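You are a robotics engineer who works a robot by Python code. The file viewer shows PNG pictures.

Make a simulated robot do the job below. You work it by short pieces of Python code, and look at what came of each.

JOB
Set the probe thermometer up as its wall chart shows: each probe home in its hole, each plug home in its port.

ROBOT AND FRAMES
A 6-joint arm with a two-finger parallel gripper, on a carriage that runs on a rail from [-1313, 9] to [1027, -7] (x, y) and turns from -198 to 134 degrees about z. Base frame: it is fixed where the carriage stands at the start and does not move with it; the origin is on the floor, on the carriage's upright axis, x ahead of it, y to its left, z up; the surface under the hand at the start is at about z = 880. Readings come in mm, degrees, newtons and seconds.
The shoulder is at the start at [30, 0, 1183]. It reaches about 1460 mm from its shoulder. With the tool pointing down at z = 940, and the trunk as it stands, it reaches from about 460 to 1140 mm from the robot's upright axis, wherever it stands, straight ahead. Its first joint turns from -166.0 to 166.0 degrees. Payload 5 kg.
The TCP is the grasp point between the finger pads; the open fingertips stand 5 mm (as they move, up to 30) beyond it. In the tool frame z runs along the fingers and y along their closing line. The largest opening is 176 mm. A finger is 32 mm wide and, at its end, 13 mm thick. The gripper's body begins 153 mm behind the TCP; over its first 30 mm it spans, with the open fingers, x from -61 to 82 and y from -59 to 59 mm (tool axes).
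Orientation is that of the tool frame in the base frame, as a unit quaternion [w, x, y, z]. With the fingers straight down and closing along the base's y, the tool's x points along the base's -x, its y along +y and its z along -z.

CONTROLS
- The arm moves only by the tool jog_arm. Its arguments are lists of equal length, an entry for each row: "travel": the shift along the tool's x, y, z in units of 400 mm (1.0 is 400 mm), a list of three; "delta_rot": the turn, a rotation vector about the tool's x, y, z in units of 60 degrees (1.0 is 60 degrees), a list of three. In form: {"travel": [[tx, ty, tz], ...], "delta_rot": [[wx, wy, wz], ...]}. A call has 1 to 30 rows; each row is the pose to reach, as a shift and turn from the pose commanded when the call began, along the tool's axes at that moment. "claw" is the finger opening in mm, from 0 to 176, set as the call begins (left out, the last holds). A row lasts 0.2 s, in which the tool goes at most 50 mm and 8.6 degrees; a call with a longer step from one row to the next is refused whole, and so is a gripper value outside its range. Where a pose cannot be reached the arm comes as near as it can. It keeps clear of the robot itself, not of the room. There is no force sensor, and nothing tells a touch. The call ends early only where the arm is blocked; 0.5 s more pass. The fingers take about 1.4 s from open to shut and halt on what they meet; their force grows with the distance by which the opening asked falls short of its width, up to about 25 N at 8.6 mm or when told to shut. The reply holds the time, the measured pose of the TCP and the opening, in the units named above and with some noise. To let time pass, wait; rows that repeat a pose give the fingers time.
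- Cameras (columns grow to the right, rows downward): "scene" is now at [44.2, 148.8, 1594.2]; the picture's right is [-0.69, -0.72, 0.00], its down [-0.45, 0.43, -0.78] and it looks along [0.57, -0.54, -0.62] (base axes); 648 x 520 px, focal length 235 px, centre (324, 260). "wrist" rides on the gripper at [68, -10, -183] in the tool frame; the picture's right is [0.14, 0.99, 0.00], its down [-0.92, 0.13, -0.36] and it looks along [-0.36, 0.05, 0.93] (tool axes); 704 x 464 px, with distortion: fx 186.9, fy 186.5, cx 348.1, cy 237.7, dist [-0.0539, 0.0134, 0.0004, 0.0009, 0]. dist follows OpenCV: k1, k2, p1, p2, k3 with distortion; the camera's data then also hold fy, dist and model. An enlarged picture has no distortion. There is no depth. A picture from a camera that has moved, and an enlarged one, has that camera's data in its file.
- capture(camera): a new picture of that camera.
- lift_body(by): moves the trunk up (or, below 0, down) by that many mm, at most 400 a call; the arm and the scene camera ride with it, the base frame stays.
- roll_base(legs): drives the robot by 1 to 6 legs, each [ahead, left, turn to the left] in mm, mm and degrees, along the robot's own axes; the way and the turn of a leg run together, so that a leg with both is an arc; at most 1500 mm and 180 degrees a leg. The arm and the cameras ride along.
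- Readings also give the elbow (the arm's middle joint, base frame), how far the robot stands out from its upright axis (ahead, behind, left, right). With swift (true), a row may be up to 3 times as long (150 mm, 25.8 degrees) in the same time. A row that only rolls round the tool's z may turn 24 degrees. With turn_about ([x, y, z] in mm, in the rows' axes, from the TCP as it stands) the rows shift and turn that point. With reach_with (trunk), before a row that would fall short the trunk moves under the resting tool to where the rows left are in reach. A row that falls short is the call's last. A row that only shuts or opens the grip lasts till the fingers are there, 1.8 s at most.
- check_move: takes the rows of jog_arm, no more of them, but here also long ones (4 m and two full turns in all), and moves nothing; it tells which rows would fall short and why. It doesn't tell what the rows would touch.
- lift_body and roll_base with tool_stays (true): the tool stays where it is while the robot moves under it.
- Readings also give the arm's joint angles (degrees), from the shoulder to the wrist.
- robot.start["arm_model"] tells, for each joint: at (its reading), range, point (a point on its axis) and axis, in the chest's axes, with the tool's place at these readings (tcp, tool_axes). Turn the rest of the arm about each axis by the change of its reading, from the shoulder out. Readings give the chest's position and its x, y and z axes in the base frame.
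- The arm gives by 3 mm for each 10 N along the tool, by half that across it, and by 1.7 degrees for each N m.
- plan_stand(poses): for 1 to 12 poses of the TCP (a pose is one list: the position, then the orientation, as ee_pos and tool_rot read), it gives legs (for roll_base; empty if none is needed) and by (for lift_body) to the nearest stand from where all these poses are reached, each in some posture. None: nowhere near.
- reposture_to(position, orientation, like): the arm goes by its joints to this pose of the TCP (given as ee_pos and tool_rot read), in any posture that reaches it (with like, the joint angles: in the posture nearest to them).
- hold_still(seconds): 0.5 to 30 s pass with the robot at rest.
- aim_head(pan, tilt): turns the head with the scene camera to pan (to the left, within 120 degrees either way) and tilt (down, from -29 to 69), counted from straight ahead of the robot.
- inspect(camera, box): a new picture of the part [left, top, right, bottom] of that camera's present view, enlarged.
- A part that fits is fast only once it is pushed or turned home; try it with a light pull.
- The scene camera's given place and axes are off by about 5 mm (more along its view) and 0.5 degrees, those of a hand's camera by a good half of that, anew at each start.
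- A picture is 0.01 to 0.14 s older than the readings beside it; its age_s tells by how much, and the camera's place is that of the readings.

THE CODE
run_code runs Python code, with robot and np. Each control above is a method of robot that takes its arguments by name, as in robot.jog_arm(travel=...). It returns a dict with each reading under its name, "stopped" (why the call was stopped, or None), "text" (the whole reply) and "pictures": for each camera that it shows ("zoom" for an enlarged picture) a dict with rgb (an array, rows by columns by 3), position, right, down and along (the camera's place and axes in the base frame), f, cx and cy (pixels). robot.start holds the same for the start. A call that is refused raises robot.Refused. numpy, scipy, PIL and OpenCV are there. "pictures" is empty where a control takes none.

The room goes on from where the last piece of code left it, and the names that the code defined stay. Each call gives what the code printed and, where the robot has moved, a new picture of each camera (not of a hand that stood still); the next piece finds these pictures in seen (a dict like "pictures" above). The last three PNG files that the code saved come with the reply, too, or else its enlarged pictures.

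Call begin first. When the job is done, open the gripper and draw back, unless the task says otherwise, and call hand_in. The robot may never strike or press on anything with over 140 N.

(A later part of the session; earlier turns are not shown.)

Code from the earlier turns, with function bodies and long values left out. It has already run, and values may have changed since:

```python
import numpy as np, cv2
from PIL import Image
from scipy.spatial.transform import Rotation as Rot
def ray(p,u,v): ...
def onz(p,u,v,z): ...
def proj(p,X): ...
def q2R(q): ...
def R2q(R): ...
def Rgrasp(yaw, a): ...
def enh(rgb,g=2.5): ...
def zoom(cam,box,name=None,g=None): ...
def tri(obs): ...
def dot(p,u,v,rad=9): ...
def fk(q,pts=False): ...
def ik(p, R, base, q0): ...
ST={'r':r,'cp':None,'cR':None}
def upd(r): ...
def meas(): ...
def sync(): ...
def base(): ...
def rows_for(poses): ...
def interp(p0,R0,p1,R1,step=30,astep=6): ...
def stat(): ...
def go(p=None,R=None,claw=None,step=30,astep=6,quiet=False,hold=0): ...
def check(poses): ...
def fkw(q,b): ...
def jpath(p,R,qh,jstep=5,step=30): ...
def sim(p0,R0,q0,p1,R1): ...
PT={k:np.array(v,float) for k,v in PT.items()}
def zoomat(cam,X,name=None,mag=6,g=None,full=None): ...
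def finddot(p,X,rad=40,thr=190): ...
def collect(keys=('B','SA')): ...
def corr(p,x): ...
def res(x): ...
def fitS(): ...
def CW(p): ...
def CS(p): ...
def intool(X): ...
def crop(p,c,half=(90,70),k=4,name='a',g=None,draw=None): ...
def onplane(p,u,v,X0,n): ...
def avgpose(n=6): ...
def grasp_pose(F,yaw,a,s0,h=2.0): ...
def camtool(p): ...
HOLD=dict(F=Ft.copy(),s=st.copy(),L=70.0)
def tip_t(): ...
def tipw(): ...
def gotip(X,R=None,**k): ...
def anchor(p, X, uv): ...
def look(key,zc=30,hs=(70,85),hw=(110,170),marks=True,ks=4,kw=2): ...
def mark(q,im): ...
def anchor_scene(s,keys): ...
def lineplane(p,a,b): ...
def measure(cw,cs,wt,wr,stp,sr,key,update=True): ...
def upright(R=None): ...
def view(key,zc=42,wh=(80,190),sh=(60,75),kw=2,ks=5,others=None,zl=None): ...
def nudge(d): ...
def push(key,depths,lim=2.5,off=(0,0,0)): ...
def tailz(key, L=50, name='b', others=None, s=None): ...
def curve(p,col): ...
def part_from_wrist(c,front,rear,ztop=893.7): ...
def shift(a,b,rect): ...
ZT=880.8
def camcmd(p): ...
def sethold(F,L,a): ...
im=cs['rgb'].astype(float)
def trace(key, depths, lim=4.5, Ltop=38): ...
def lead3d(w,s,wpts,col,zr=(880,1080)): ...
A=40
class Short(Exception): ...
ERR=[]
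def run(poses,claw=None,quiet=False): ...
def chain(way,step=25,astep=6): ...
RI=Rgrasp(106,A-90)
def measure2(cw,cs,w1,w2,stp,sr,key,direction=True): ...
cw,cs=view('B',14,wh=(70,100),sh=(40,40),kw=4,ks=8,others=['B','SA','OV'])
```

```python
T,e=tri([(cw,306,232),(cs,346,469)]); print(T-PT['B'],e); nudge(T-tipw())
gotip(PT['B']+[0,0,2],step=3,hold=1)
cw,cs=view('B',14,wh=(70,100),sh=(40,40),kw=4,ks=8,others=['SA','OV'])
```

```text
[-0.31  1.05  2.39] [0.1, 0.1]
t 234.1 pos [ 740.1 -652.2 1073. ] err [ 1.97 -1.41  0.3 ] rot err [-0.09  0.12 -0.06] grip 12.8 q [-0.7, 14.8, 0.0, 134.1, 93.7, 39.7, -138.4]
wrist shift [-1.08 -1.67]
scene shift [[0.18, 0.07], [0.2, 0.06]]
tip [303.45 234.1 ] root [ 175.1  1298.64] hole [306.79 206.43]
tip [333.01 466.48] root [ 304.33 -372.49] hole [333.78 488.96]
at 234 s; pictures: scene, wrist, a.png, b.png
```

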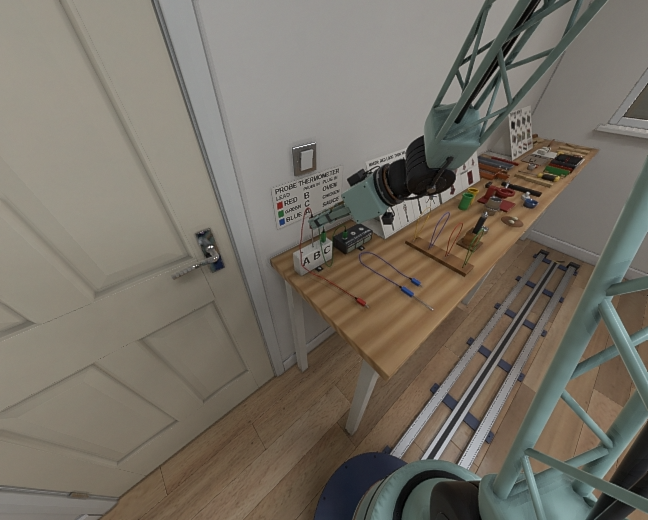

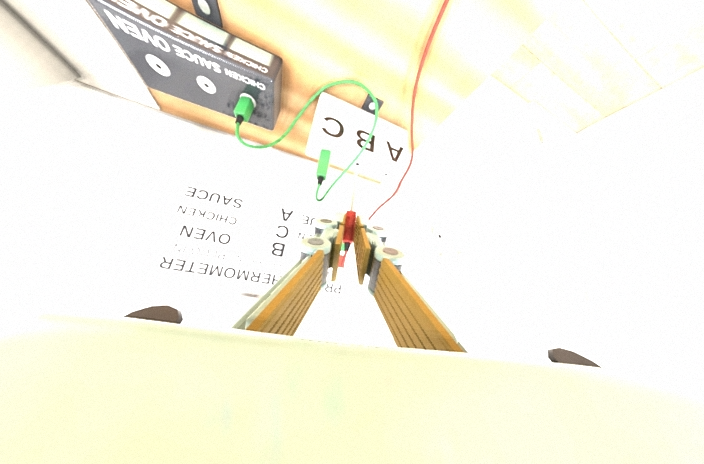

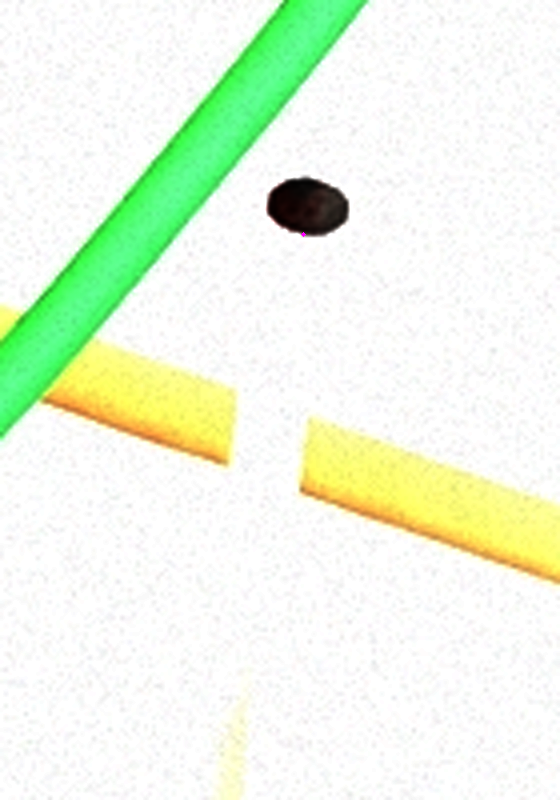

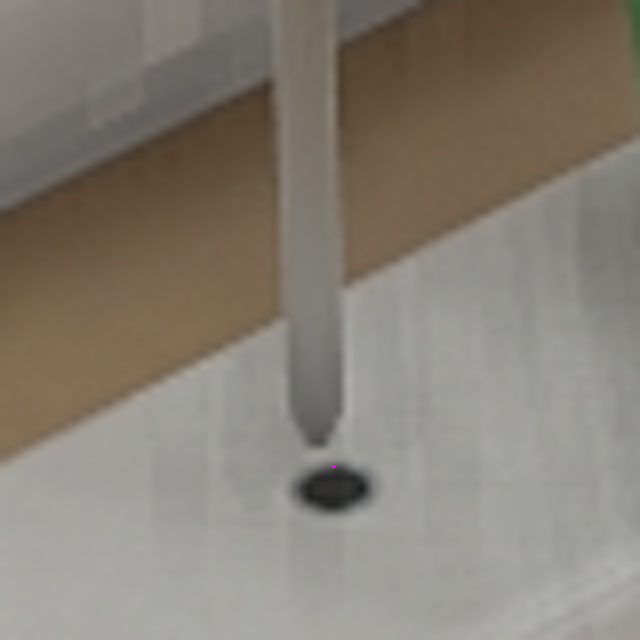

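```python
n=lineplane(cw,(268.5,440),(268.5-0.1206*300,740)); T=onplane(cs,317,449,cw['position'],n); print(T-PT['B'],T-tipw())
nudge((T-tipw())*0.55)
gotip(PT['B']+[0,0,0.8],step=3,hold=1)
cw,cs=view('B',14,wh=(70,100),sh=(40,40),kw=4,ks=8,others=['SA','OV'])
```

```text
[-0.02 -1.78  2.46] [-0.02 -1.78  0.46]
t 234.6 pos [ 740.7 -649.5 1072.1] err [2.55 0.31 0.86] rot err [-0.23  0.1  -0.07] grip 12.8 q [-0.5, 14.9, 0.0, 134.3, 94.0, 39.9, -138.8]
wrist shift [ 2.97 -5.13]
scene shift [[0.1, -0.01], [0.14, -0.02]]
tip [305.99 217.04] root [ 174.28 1278.96] hole [307.37 205.98]
tip [332.85 479.36] root [ 304.28 -357.71] hole [333.16 488.34]
at 235 s; pictures: scene, wrist, a.png, b.png
```

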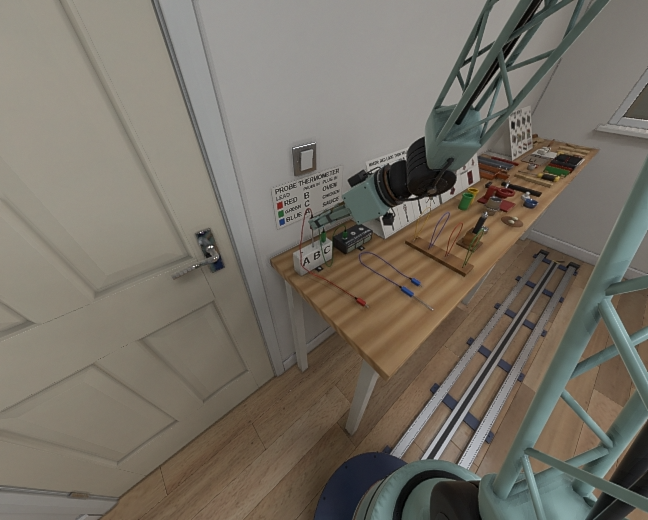

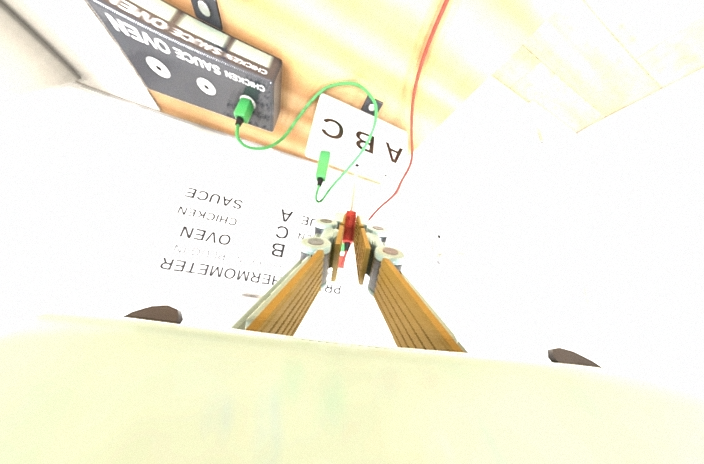

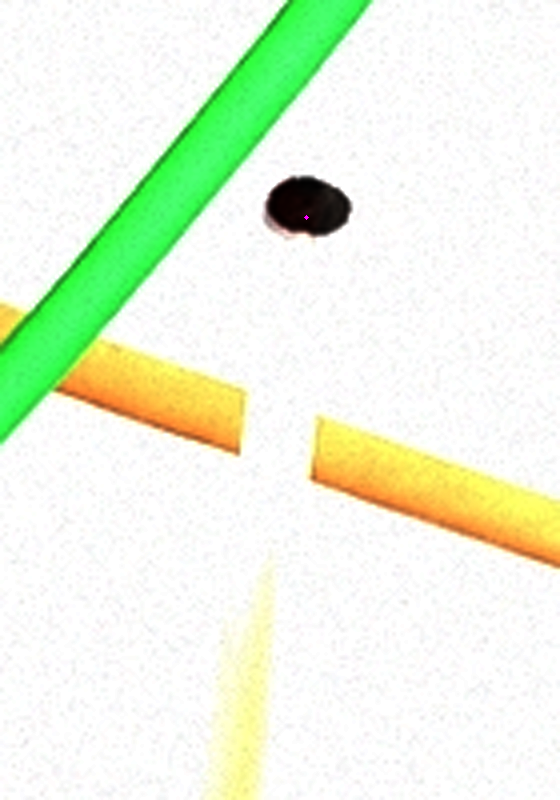

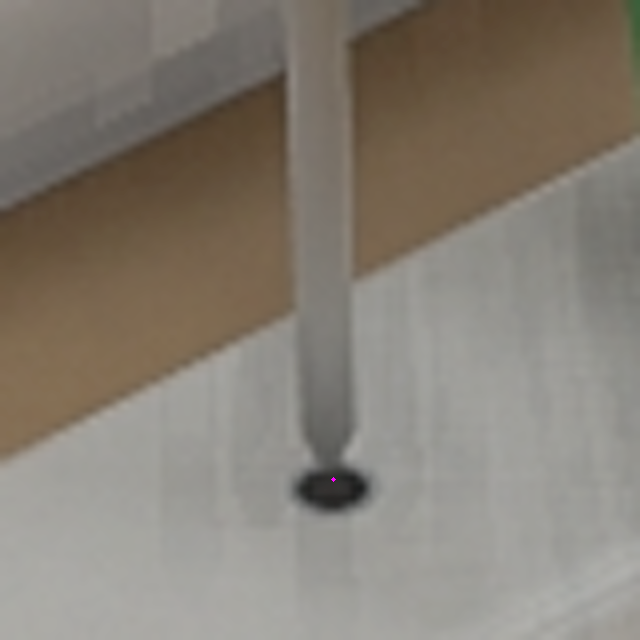

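```python
nudge((0,-0.25,0.4))
push('B',[4,9,16,24],lim=3)
w,s=look('B',30)
crop(w,proj(w,PT['B']+[0,0,25]),half=(160,150),k=2,name='a',g=2);crop(s,proj(s,PT['B']+[0,0,35]),half=(100,85),k=4,name='b');
```

```text
depth 4 tcp err [ 1.45 -0.44 -0.54] tip err [ 1.82 -0.85 -0.42] rot [-0.23 -0.16  0.15] 12.8
depth 9 tcp err [ 1.75  0.66 -0.74] tip err [ 1.8   0.53 -0.71] rot [-0.07 -0.02  0.01] 12.8
depth 16 tcp err [ 2.35  0.06 -1.14] tip err [ 1.88  0.06 -1.18] rot [ 0.    0.24 -0.03] 12.8
depth 24 tcp err [ 1.65 -0.04  0.16] tip err [1.49 0.01 0.13] rot [0.02 0.1  0.04] 12.8
at 238 s; pictures: scene, wrist, a.png, b.png
```

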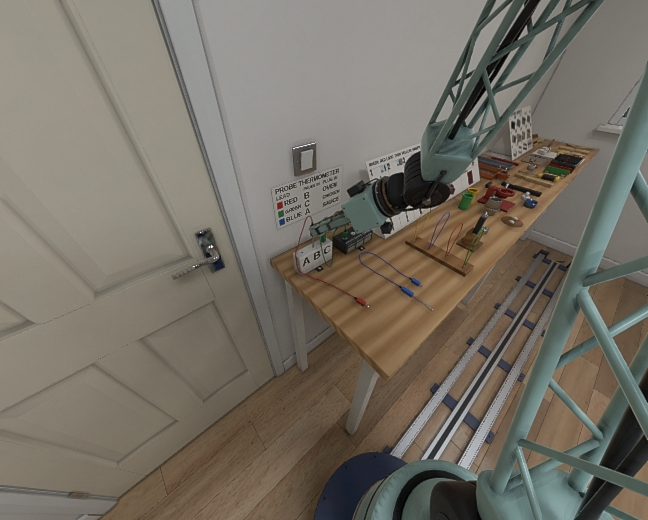

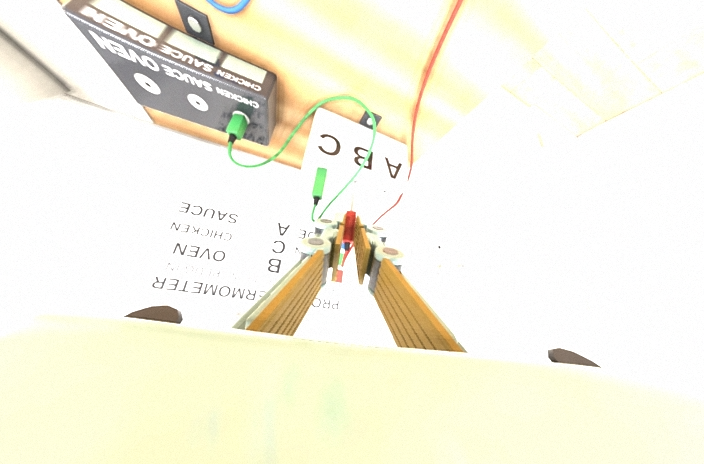

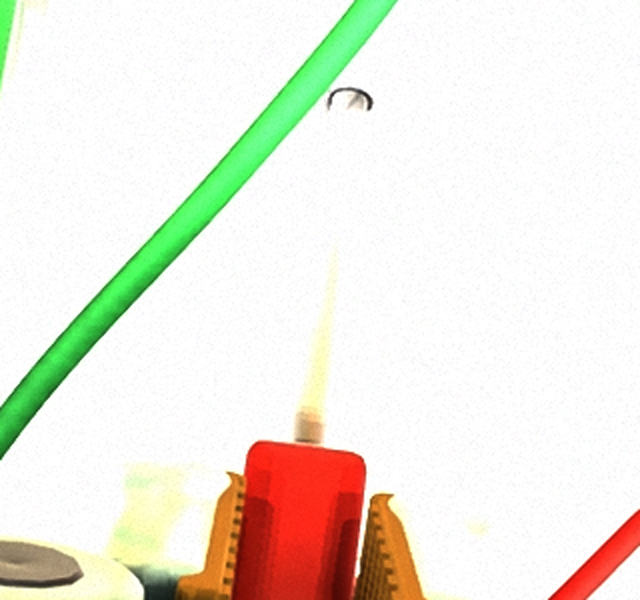

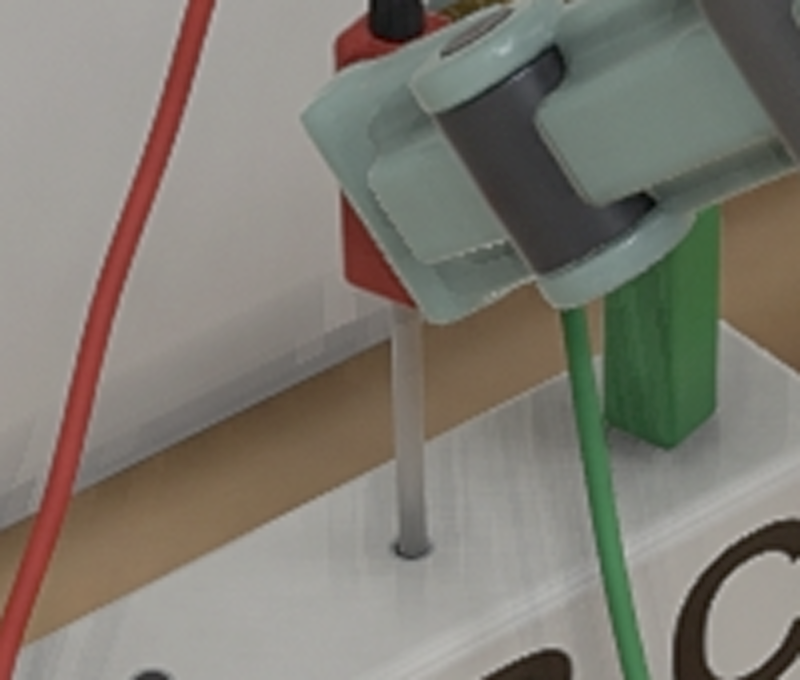

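```python
push('B',[31,37,43,49,55,61],lim=4.5)
w,s=look('B',20)
crop(w,proj(w,PT['B']+[0,0,15]),half=(200,150),k=2,name='a',g=2);crop(s,proj(s,PT['B']+[0,0,15]),half=(100,85),k=4,name='b');
```

```text
depth 31 tcp err [1.45 1.26 0.16] tip err [1.62 0.52 0.34] rot [-0.39 -0.1  -0.07] 12.8
depth 37 tcp err [ 1.75  0.46 -1.04] tip err [ 2.29 -0.07 -0.88] rot [-0.29 -0.24  0.18] 12.8
depth 43 tcp err [0.55 0.06 2.56] tip err [ 0.83 -0.58  2.72] rot [-0.34 -0.14  0.05] 12.8
depth 49 tcp err [2.65 0.46 1.16] tip err [ 2.58 -0.17  1.29] rot [-0.34  0.05  0.04] 12.8
depth 55 tcp err [1.55 0.36 2.96] tip err [ 1.56 -0.61  3.18] rot [-0.51 -0.01 -0.03] 12.8
depth 61 tcp err [ 1.85 -0.14  2.26] tip err [ 2.09 -0.72  2.41] rot [-0.32 -0.1   0.11] 12.8
at 243 s; pictures: scene, wrist, a.png, b.png
```

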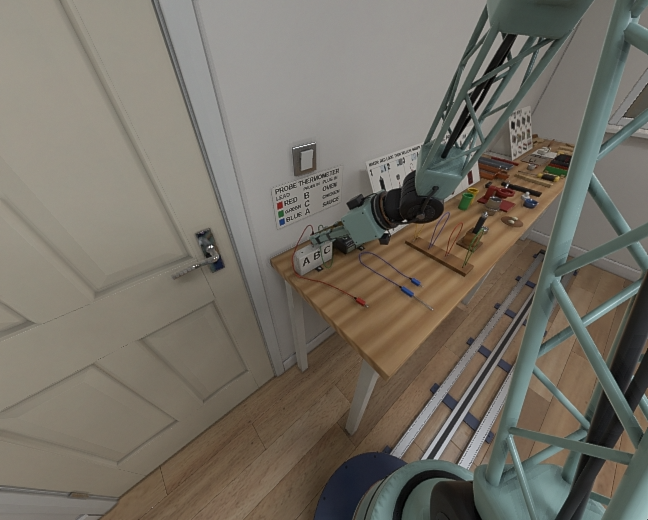

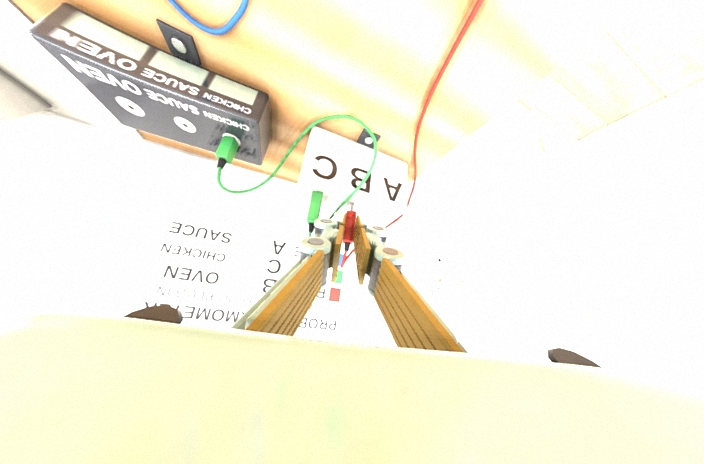

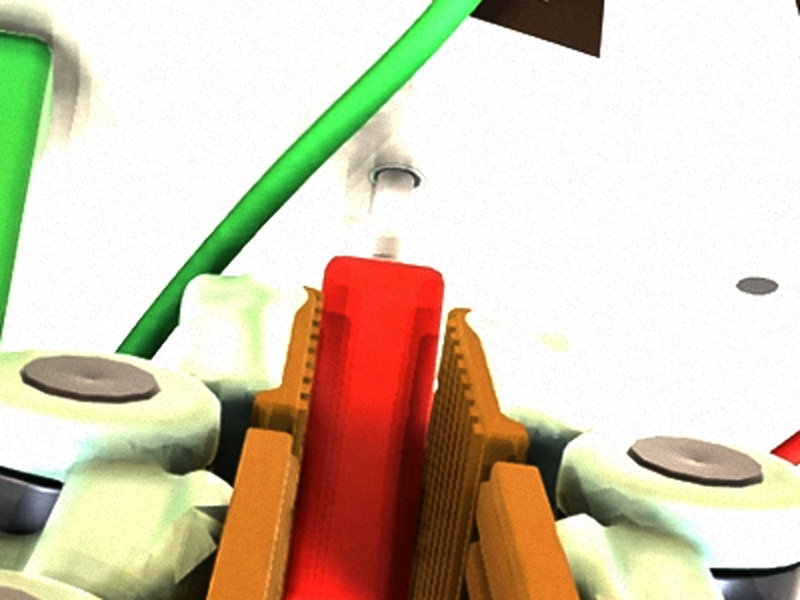

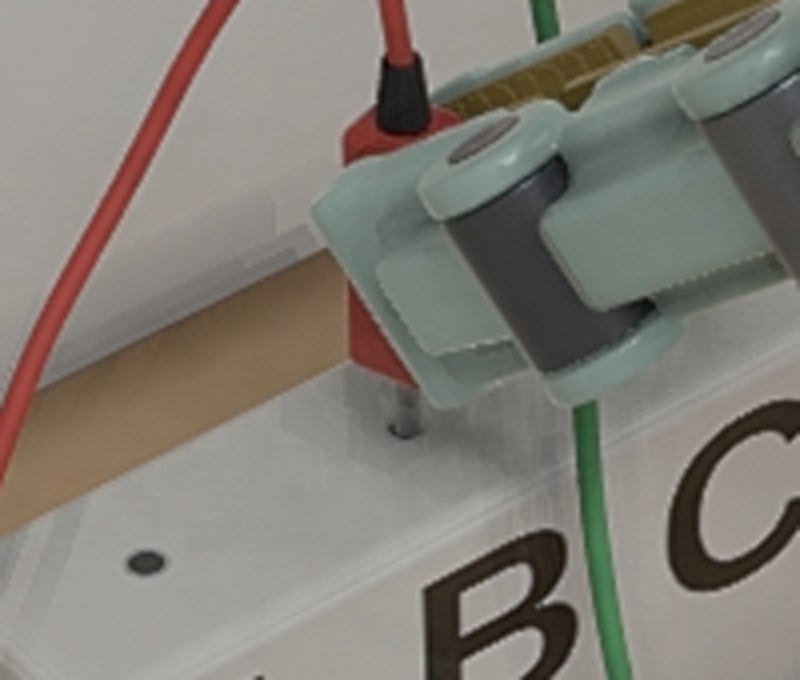

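```python
def trace(key,depths,lim=4.5,lag0=0,zc=25):
    full=robot.capture(camera='scene')['pictures']['scene']; u,v=proj(CS(full),PT[key]+[0,0,zc]); box=[int(u-54),int(v-43),int(u+54),int(v+44)]
    prev=zoom('scene',box); tot=PT[key][2]-tipw()[2]-lag0
    for d in depths:
        K=ST['cp']+ST['cR']@np.array([0,22,5.]); kn=proj(CS(prev),K); rect=[int(kn[0]-14),int(kn[1]-14),int(kn[0]+14),int(kn[1]+14)]; pxmm=(proj(CS(prev),K-[0,0,1])-kn)[1]
        gotip(PT[key]+[0,0,-d],step=3,quiet=True)
        z_=zoom('scene',box); sh=shift(prev['rgb'],z_['rgb'],rect); tot+=sh[1]/pxmm; prev=z_
        p,R=meas(); print('cmd',d,'seen',round(tot,1),'read err',p-ST['cp'],'rot',np.degrees(Rot.from_matrix(R@ST['cR'].T).as_rotvec()),ST['r']['gripper_width'])
        if d-tot>lim and d==max(depths[:depths.index(d)+1]): break
    return d,tot
d,tot=trace('B',[65,68,71,73,75,77,79],lim=5,lag0=2.2)
tailz('B',name='a',others=['A'])
w,s=look('B',20)
crop(w,proj(w,PT['B']+[0,0,10]),half=(200,150),k=2,name='b',g=2);
```

```text
cmd 65 seen 63.9 read err [3.15 0.76 1.46] rot [-0.25 -0.02  0.08] 12.8
cmd 68 seen 66.5 read err [2.05 0.06 2.56] rot [-0.25 -0.02  0.08] 12.8
cmd 71 seen 68.8 read err [0.85 0.96 2.66] rot [-0.33 -0.22  0.62] 12.8
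cmd 73 seen 71.3 read err [1.95 0.26 2.26] rot [-0.34  0.05  0.04] 12.8
cmd 75 seen 71.4 read err [1.65 0.26 4.06] rot [-0.5  -0.09  0.18] 12.8
cmd 77 seen 71.6 read err [1.75 0.36 5.96] rot [-0.67 -0.15  0.11] 13.3
scene shift [[-0.02, -0.03]]
at 246 s; pictures: scene, wrist, a.png, b.png
```

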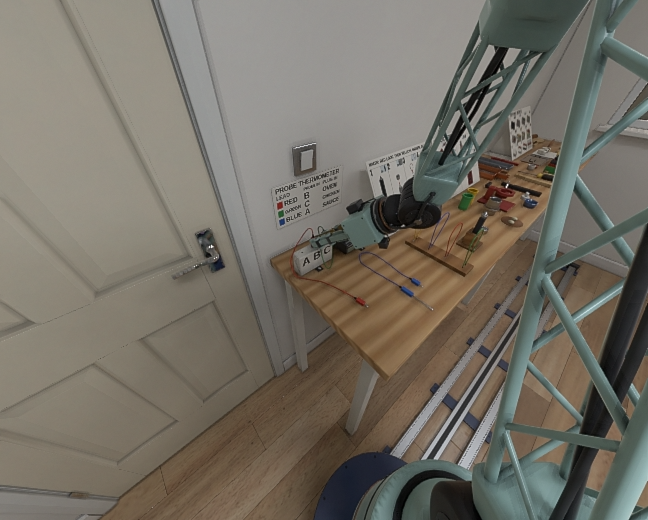

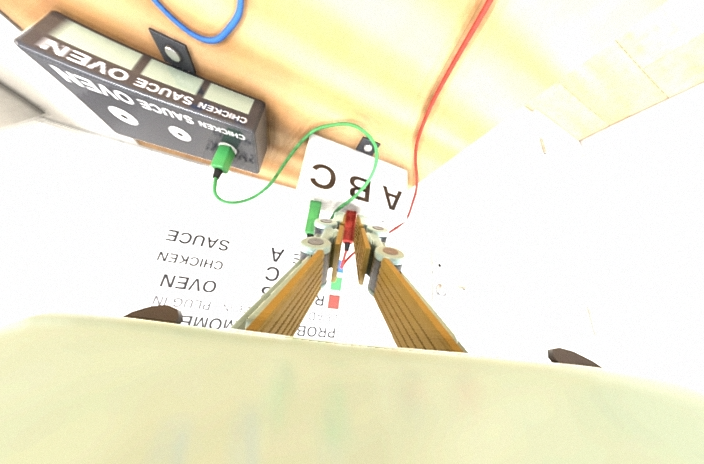

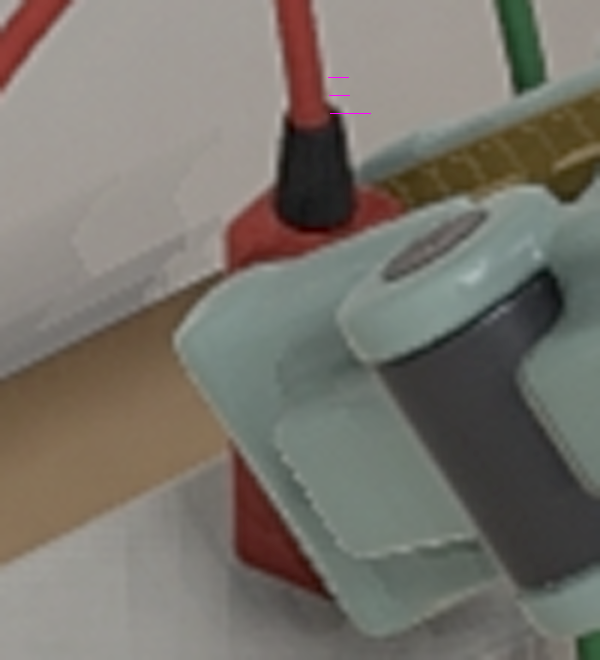

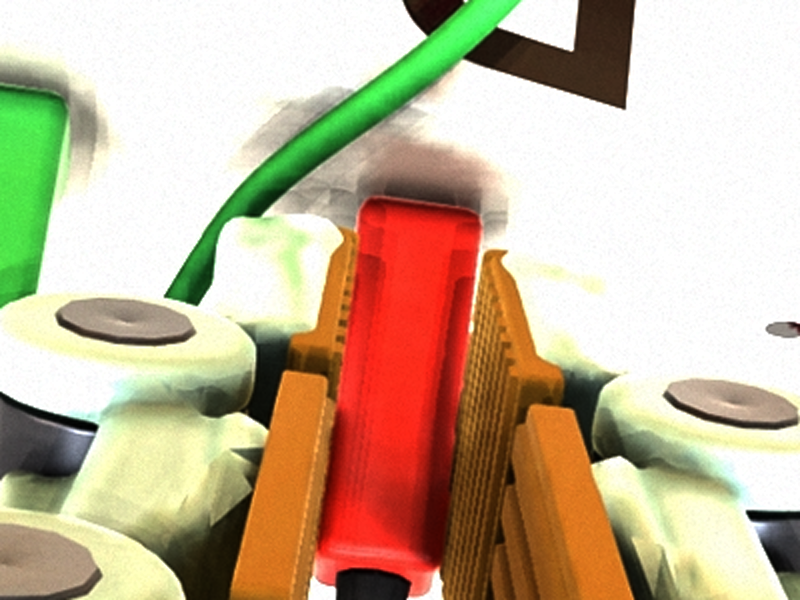

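```python
trace('B',[72,70.3,72.5],lag0=d-tot)
go(claw=24,hold=3)
go(ST['cp']-ST['cR'][:,2]*50,step=6,quiet=True)
go(ST['cp']+[-30,40,60],step=15,hold=1)
tailz('B',name='a',others=['A','OV'])
zoomat('scene',(740,-570,930),'b',mag=3)
print(np.mean(ERR[:8],0))
```

```text
cmd 72 seen 71.1 read err [1.75 0.16 1.06] rot [-0.35 -0.07  0.19] 13.1
cmd 70.3 seen 71.0 read err [ 1.85  0.06 -0.54] rot [-0.34  0.05  0.04] 13.1
cmd 72.5 seen 71.5 read err [1.85 0.16 1.66] rot [-0.32 -0.1   0.11] 13.1
t 248.8 pos [ 739.1 -648.2  998.5] err [0.95 1.36 0.96] rot err [0.36 0.03 0.19] grip 24.2 q [-0.4, 21.7, 0.0, 137.4, 104.6, 41.3, -153.4]
t 252.7 pos [ 699.  -572.3 1088.4] err [ 1.37  0.26 -1.09] rot err [0.36 0.03 0.19] grip 24.2 q [9.5, 11.7, 0.0, 135.7, 82.9, 45.0, -135.9]
scene shift [[-0.06, 0.05], [0.14, 0.06]]
[1.68 0.16 0.02 0.03 0.09 0.02]
at 253 s; pictures: scene, wrist, a.png, b.png
```

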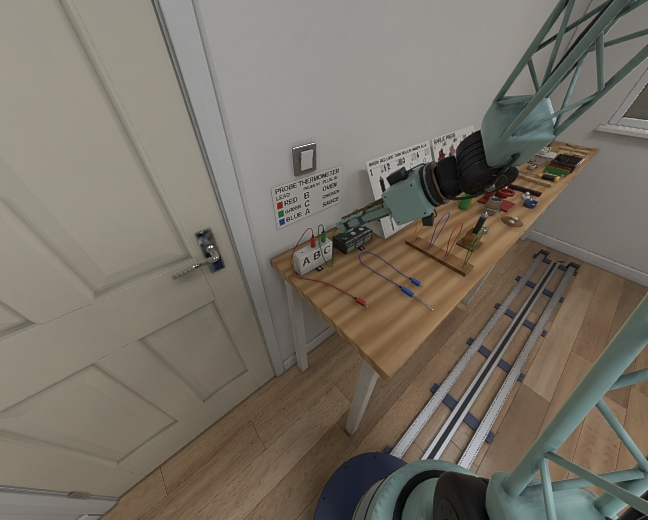

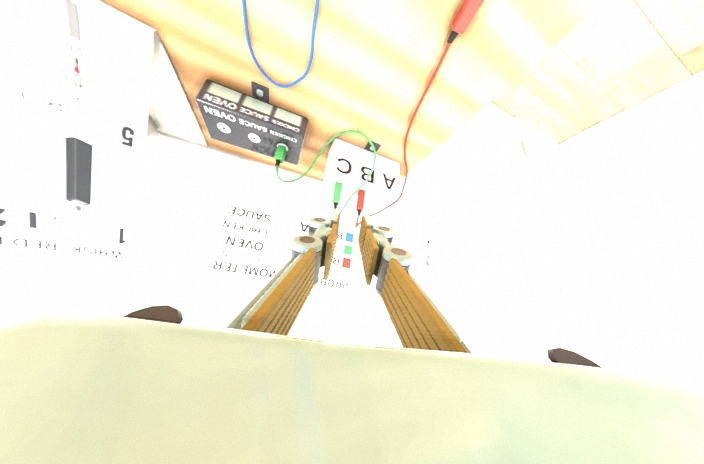

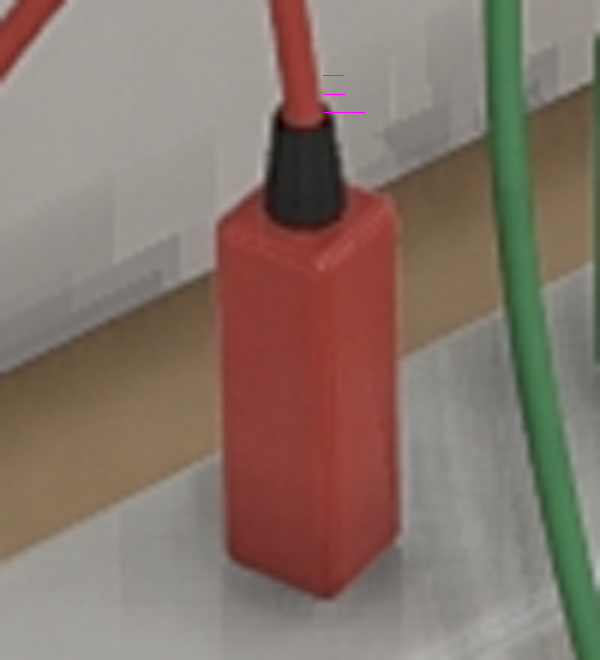

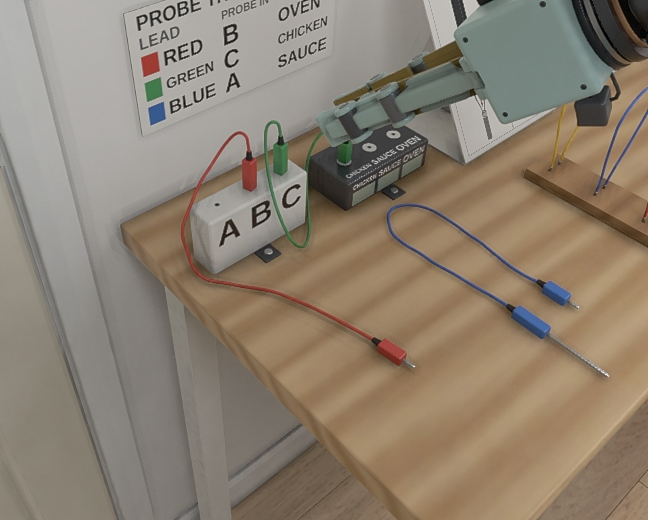

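```python
ST['cp']=ST['cp']+[1.9,-0.4,0.25]; ERR.clear()
A=47; s0=32*np.cos(np.radians(A))+2
gp,gR=grasp_pose((549.5,-370,887.6),92,A,s0,h=0.6)
way=[((600,-470,1080),Rgrasp(100,0)),(gp+[0,0,70],gR),(gp+[0,0,20],gR)]
check(chain(way,40,8))
go(*way[0],claw=34,step=25,astep=4,quiet=True)
go(*way[1],step=20,astep=4,quiet=True)
go(*way[2],step=10,hold=2)
wa=CW(zoomat('wrist',(550,-385,887),None,mag=6));
c1=crop(wa,proj(wa,(550,-385,890)),half=(130,120),k=3,name='a',g=2)
zoomat('scene',(580,-520,950),'b',mag=2.5);
```

```text
every row is in reach
t 260.1 pos [ 549.4 -403.9  934.2] err [-1.29  0.2   1.32] rot err [0.36 0.24 0.31] grip 34.0 q [-6.2, 39.5, 0.0, 105.7, -26.9, 77.2, -20.3]
at 260 s; pictures: scene, wrist, a.png, b.png
```

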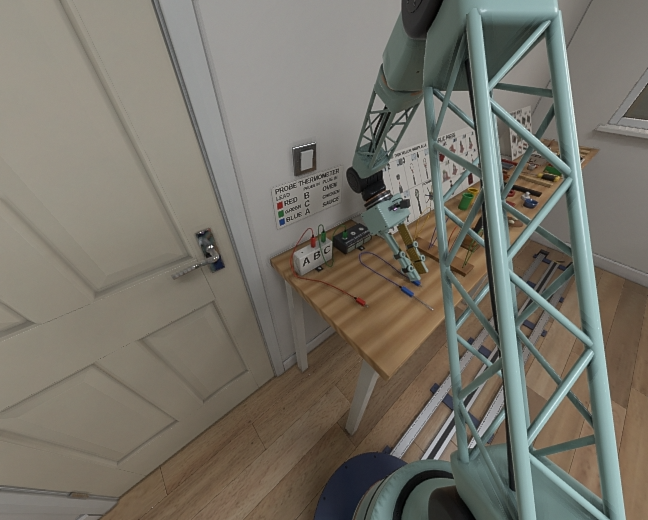

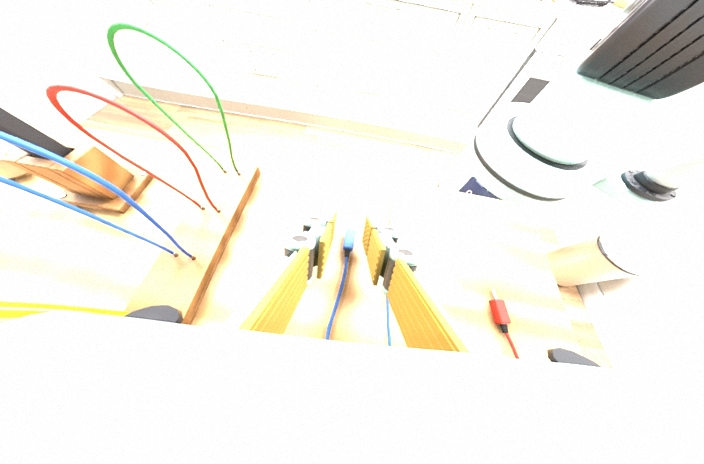

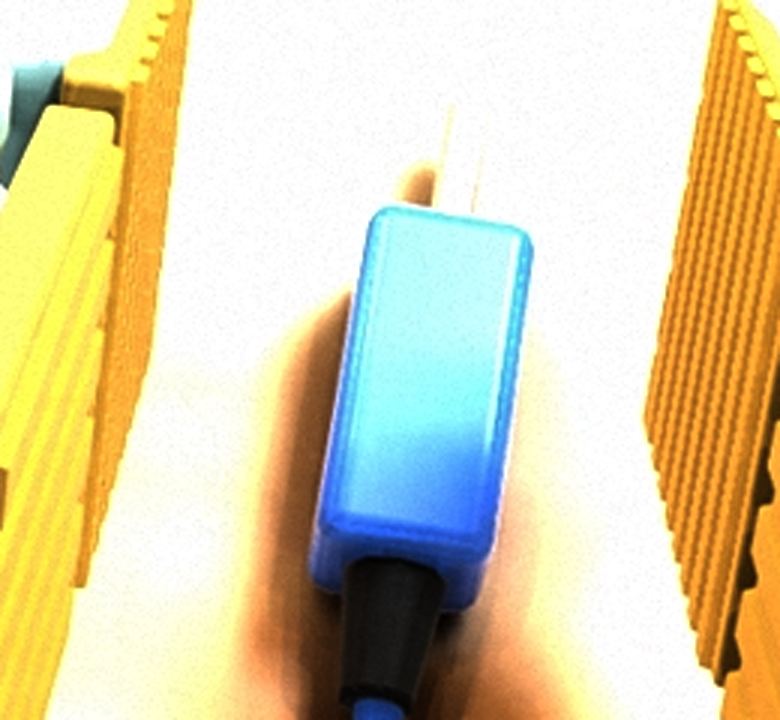

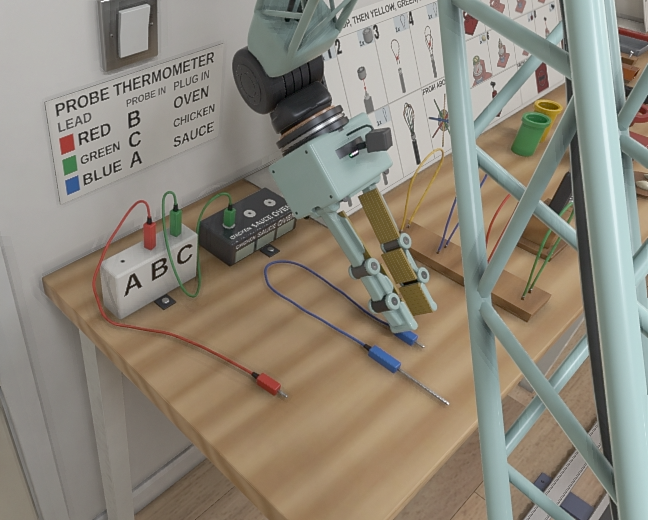

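```python
F1,yaw1,L=part_from_wrist(c1,(454,214),(404,541),ztop=893.4)
F,yaw,L=part_from_wrist(camcmd(c1),(454,214),(404,541),ztop=ZT+12.3)
F=(F+F1+[0.3,-0.8,0])/2
gp,gR=grasp_pose(F,yaw,A,s0,h=0.6); print(gp-ST['cp'])
go(gp+[0,0,8],gR,step=5,quiet=True)
go(gp,step=3,hold=1)
go(claw=0,hold=4)
sethold(F,14.0,A)
go(ST['cp']+[0,0,12],step=4,hold=5)
zoomat('wrist',F-[0,14,-12],'b',mag=6,g=2)
zoomat('scene',F,'c',mag=6);
```

```text
F [ 552.77 -373.65  893.4 ] B [ 552.69 -400.46  893.4 ] len 26.8 yaw 89.8
F [ 553.1  -374.89  893.1 ] B [ 552.93 -401.58  893.1 ] len 26.7 yaw 89.6
[  2.17  -4.69 -20.  ]
t 262.0 pos [ 550.5 -407.6  914. ] err [-2.36  1.19  1.12] rot err [0.37 0.24 0.21] grip 34.0 q [-5.9, 41.4, 0.0, 105.0, -25.6, 76.7, -18.7]
t 263.6 pos [ 550.4 -407.4  914.2] err [-2.46  1.39  1.32] rot err [ 0.26 -0.01  0.19] grip 13.2 q [-5.8, 41.3, 0.0, 105.0, -25.5, 76.6, -19.0]
{'F': array([ 4.42,  0.2 , 42.54]), 's': array([0.68, 0.  , 0.73]), 'L': 14.0}
t 265.3 pos [ 551.6 -408.6  925.4] err [-1.26  0.19  0.52] rot err [ 0.26 -0.01  0.19] grip 13.2 q [-5.8, 40.5, 0.0, 104.8, -25.4, 77.5, -19.4]
at 265 s; pictures: scene, wrist, b.png, c.png
```

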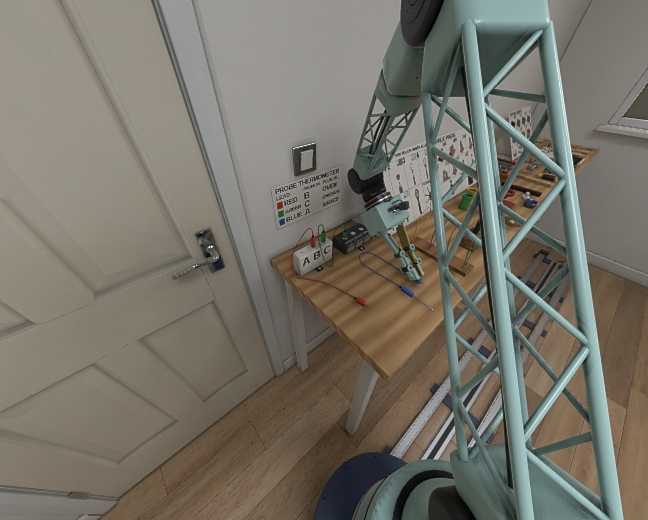

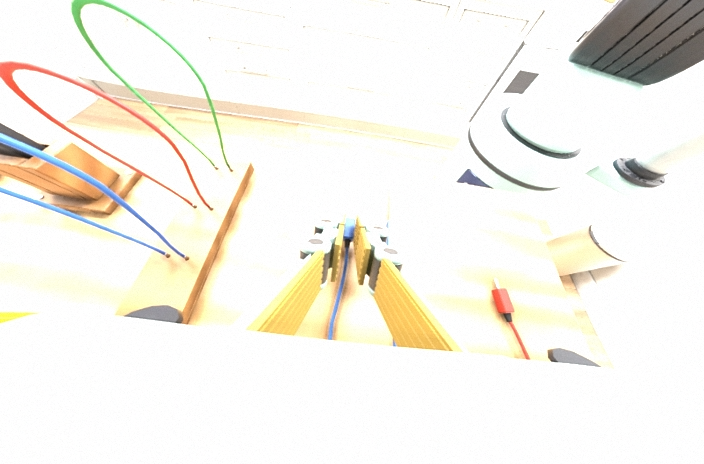

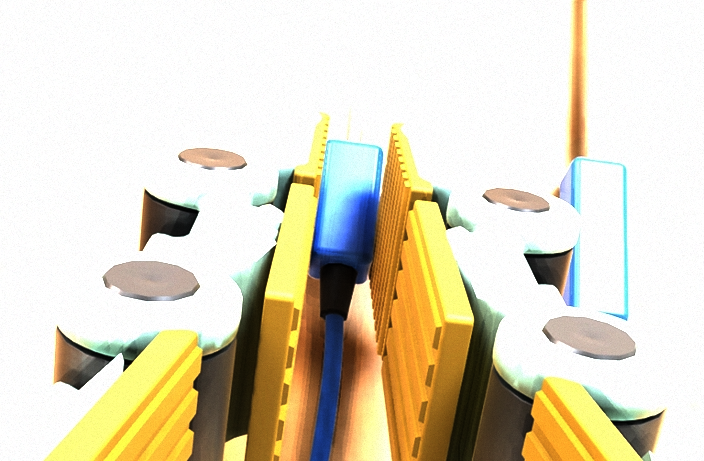

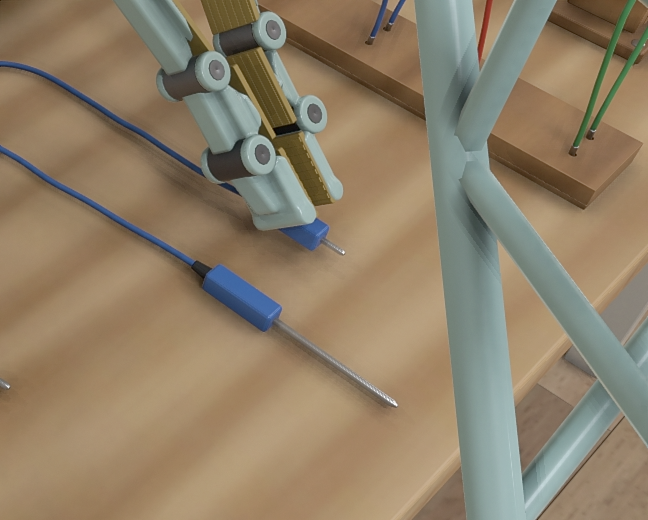

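```python
RI=Rgrasp(100,A-90)
way=[((555,-440,985),Rgrasp(98,10)),((550,-520,1020),RI)]
check(chain(way+[(PT['SA']+[0,50,35]-RI@tip_t(),RI),(PT['SA']+[0,0,-20]-RI@tip_t(),RI)],40,8))
go(*way[0],step=12,astep=4,quiet=True)
go(*way[1],step=12,astep=3,hold=1)
zoomat('scene',(600,-580,950),'a',mag=3)
gotip(PT['SA']+[0,60,35],step=8,hold=1)
zoomat('scene',(600,-600,950),'b',mag=3)
zoomat('wrist',PT['SA']+[0,20,0],'c',mag=2.5,g=2);
```

```text
every row is in reach
t 272.0 pos [ 548.9 -519.3 1020. ] err [-1.1  0.7  0. ] rot err [0.31 0.11 0.16] grip 12.8 q [19.8, 20.0, 0.0, 128.6, 73.3, 41.9, -132.6]
t 274.2 pos [ 547.3 -586.7 1011.2] err [-0.72  0.1   1.26] rot err [-0.08  0.05  0.1 ] grip 12.8 q [14.5, 23.1, 0.0, 124.8, 76.6, 39.7, -130.8]
at 274 s; pictures: scene, wrist, a.png, b.png, c.png
```

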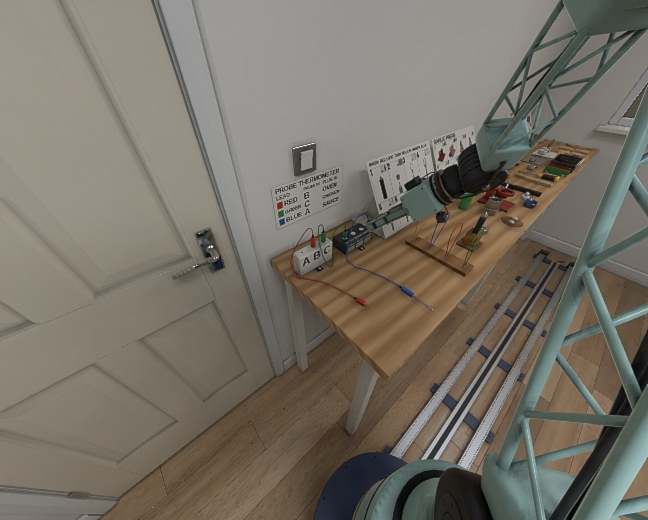

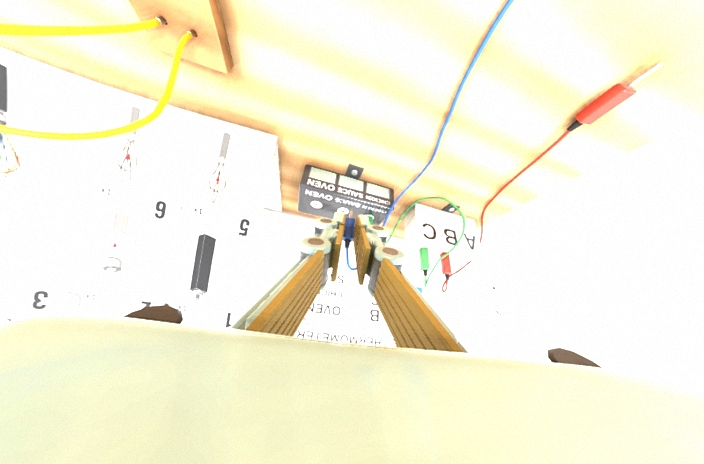

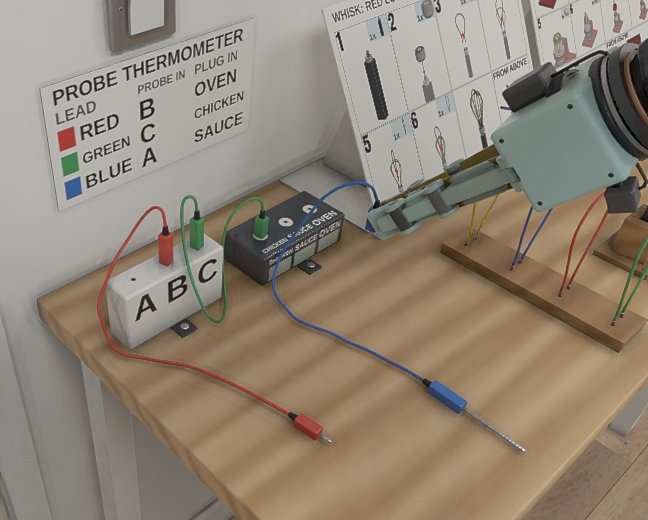

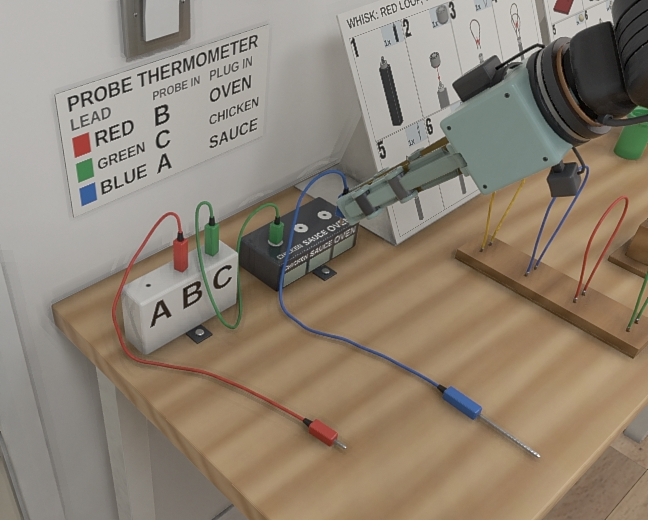

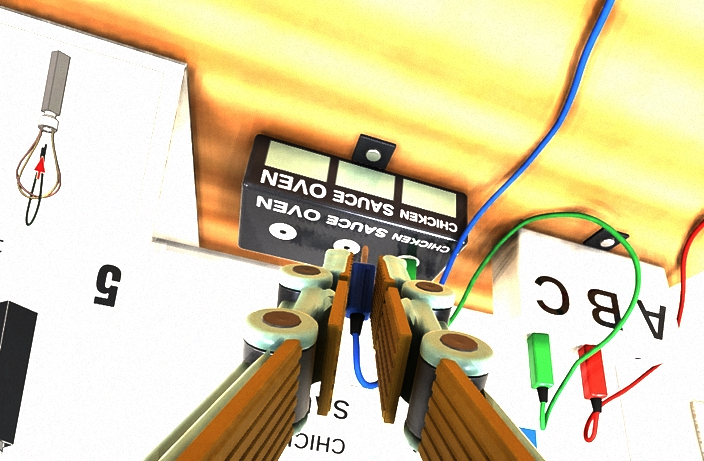

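```python
nudge((-0.5,1.8,0))
gotip(PT['SA']+[0,25,14],step=6,quiet=True)
gotip(PT['SA']+[0,0,6],step=5,hold=2)
zoomat('scene',(600,-640,950),'c',mag=4)
cw,cs=view('SA',12,wh=(80,100),sh=(40,40),kw=4,ks=8,others=['A'])
im=cs['rgb'].astype(float); Image.fromarray(np.clip((im-30)*1.8,0,255).astype(np.uint8)).save('b.png')
```

```text
t 277.8 pos [ 547.5 -649.5  981.2] err [-1.02 -0.9   0.26] rot err [-0.15  0.02  0.27] grip 12.8 q [9.7, 27.5, 0.0, 121.3, 81.3, 37.1, -131.7]
wrist shift [ 2.42 -3.74]
numpy/_core/fromnumeric.py:3860: RuntimeWarning: Mean of empty slice.
  return _methods._mean(a, axis=axis, dtype=dtype,
numpy/_core/_methods.py:144: RuntimeWarning: invalid value encountered in scalar divide
  ret = ret.dtype.type(ret / rcount)
scene shift []
Traceback (most recent call last):
  File "code77", line 6, in <module>
    cw,cs=view('SA',12,wh=(80,100),sh=(40,40),kw=4,ks=8,others=['A'])
          ~~~~^^^^^^^^^^^^^^^^^^^^^^^^^^^^^^^^^^^^^^^^^^^^^^^^^^^^^^^
  File "code29", line 9, in view
    s=anchor_scene(s,others)
  File "code28", line 8, in anchor_scene
    q=dict(s); q['cx']+=d[0]; q['cy']+=d[1]; return q
                        ~^^^
IndexError: invalid index to scalar variable.
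at 278 s; pictures: scene, wrist, c.png
```

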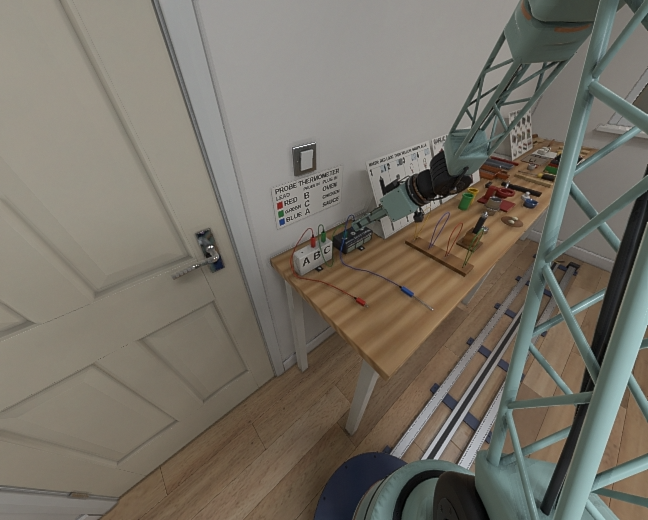

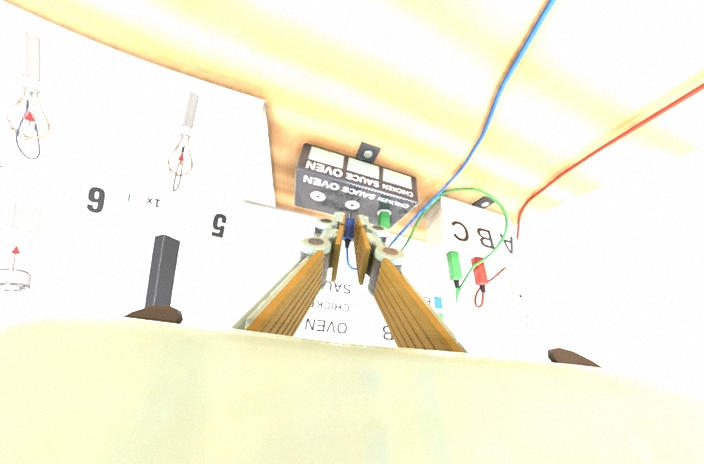

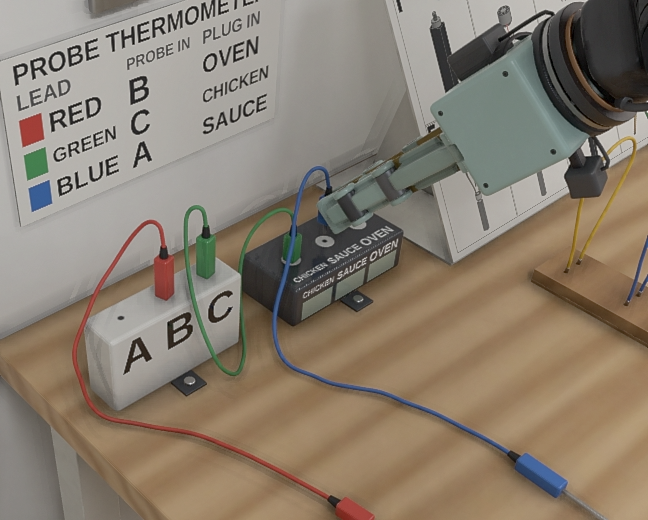

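```python
_as=anchor_scene
def anchor_scene(s,keys):
    return _as(s,keys) if keys else s
cw,cs=view('SA',12,wh=(80,100),sh=(40,40),kw=4,ks=8,others=['SA'])
im=cs['rgb'].astype(float); Image.fromarray(np.clip((im-30)*1.8,0,255).astype(np.uint8)).save('b.png')
```

```text
wrist shift [ 2.53 -3.77]
scene shift [[0.25, -0.0]]
tip [334.07 310.65] root [309.75 528.39] hole [344.12 220.69]
tip [319.86 389.79] root [335.55 243.62] hole [313.24 451.5 ]
at 278 s; pictures: a.png, b.png
```

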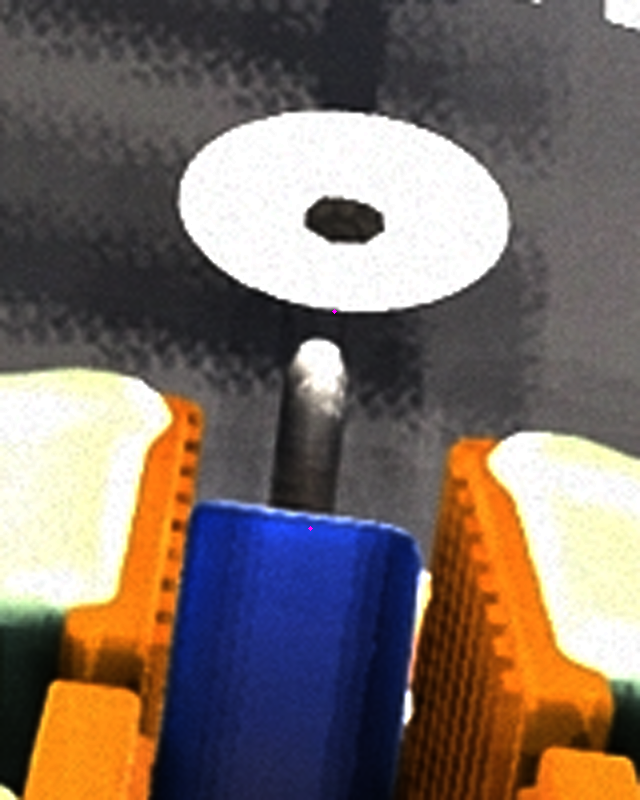

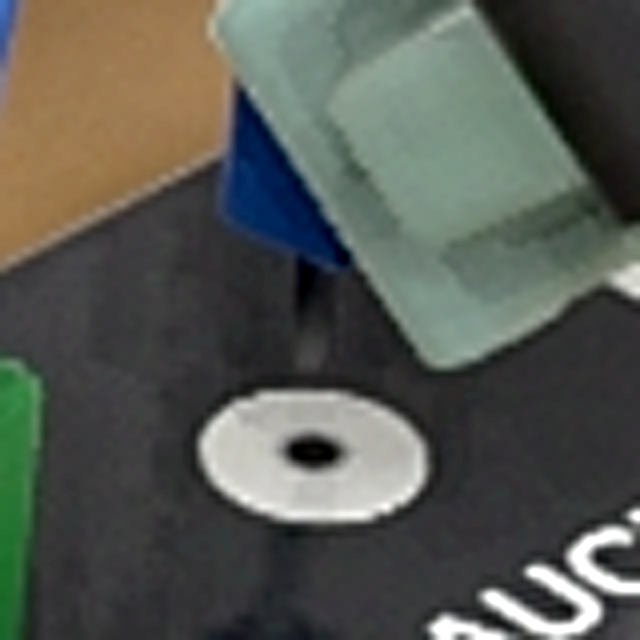

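```python
T,e=tri([(cw,321,341),(cs,309,373)]); print(T-PT['SA'],e); nudge(T-tipw())
gotip(PT['SA']+[0,0,2],step=3,hold=1)
cw,cs=view('SA',10,wh=(80,100),sh=(40,40),kw=4,ks=8,others=[])
im=cs['rgb'].astype(float); Image.fromarray(np.clip((im-30)*1.8,0,255).astype(np.uint8)).save('b.png')
```

```text
[-0.14 -1.49  6.94] [0.15, 0.15]
t 278.6 pos [ 547.6 -646.3  976.6] err [-1.06  0.81  0.6 ] rot err [-0.18 -0.01  0.21] grip 12.8 q [9.9, 27.8, 0.0, 121.7, 82.0, 37.1, -132.6]
wrist shift [-2.34 -4.19]
tip [335.87 280.25] root [311.9  498.32] hole [339.2 250. ]
tip [321.88 406.65] root [337.47 261.34] hole [319.68 427.16]
at 279 s; pictures: scene, wrist, a.png, b.png
```

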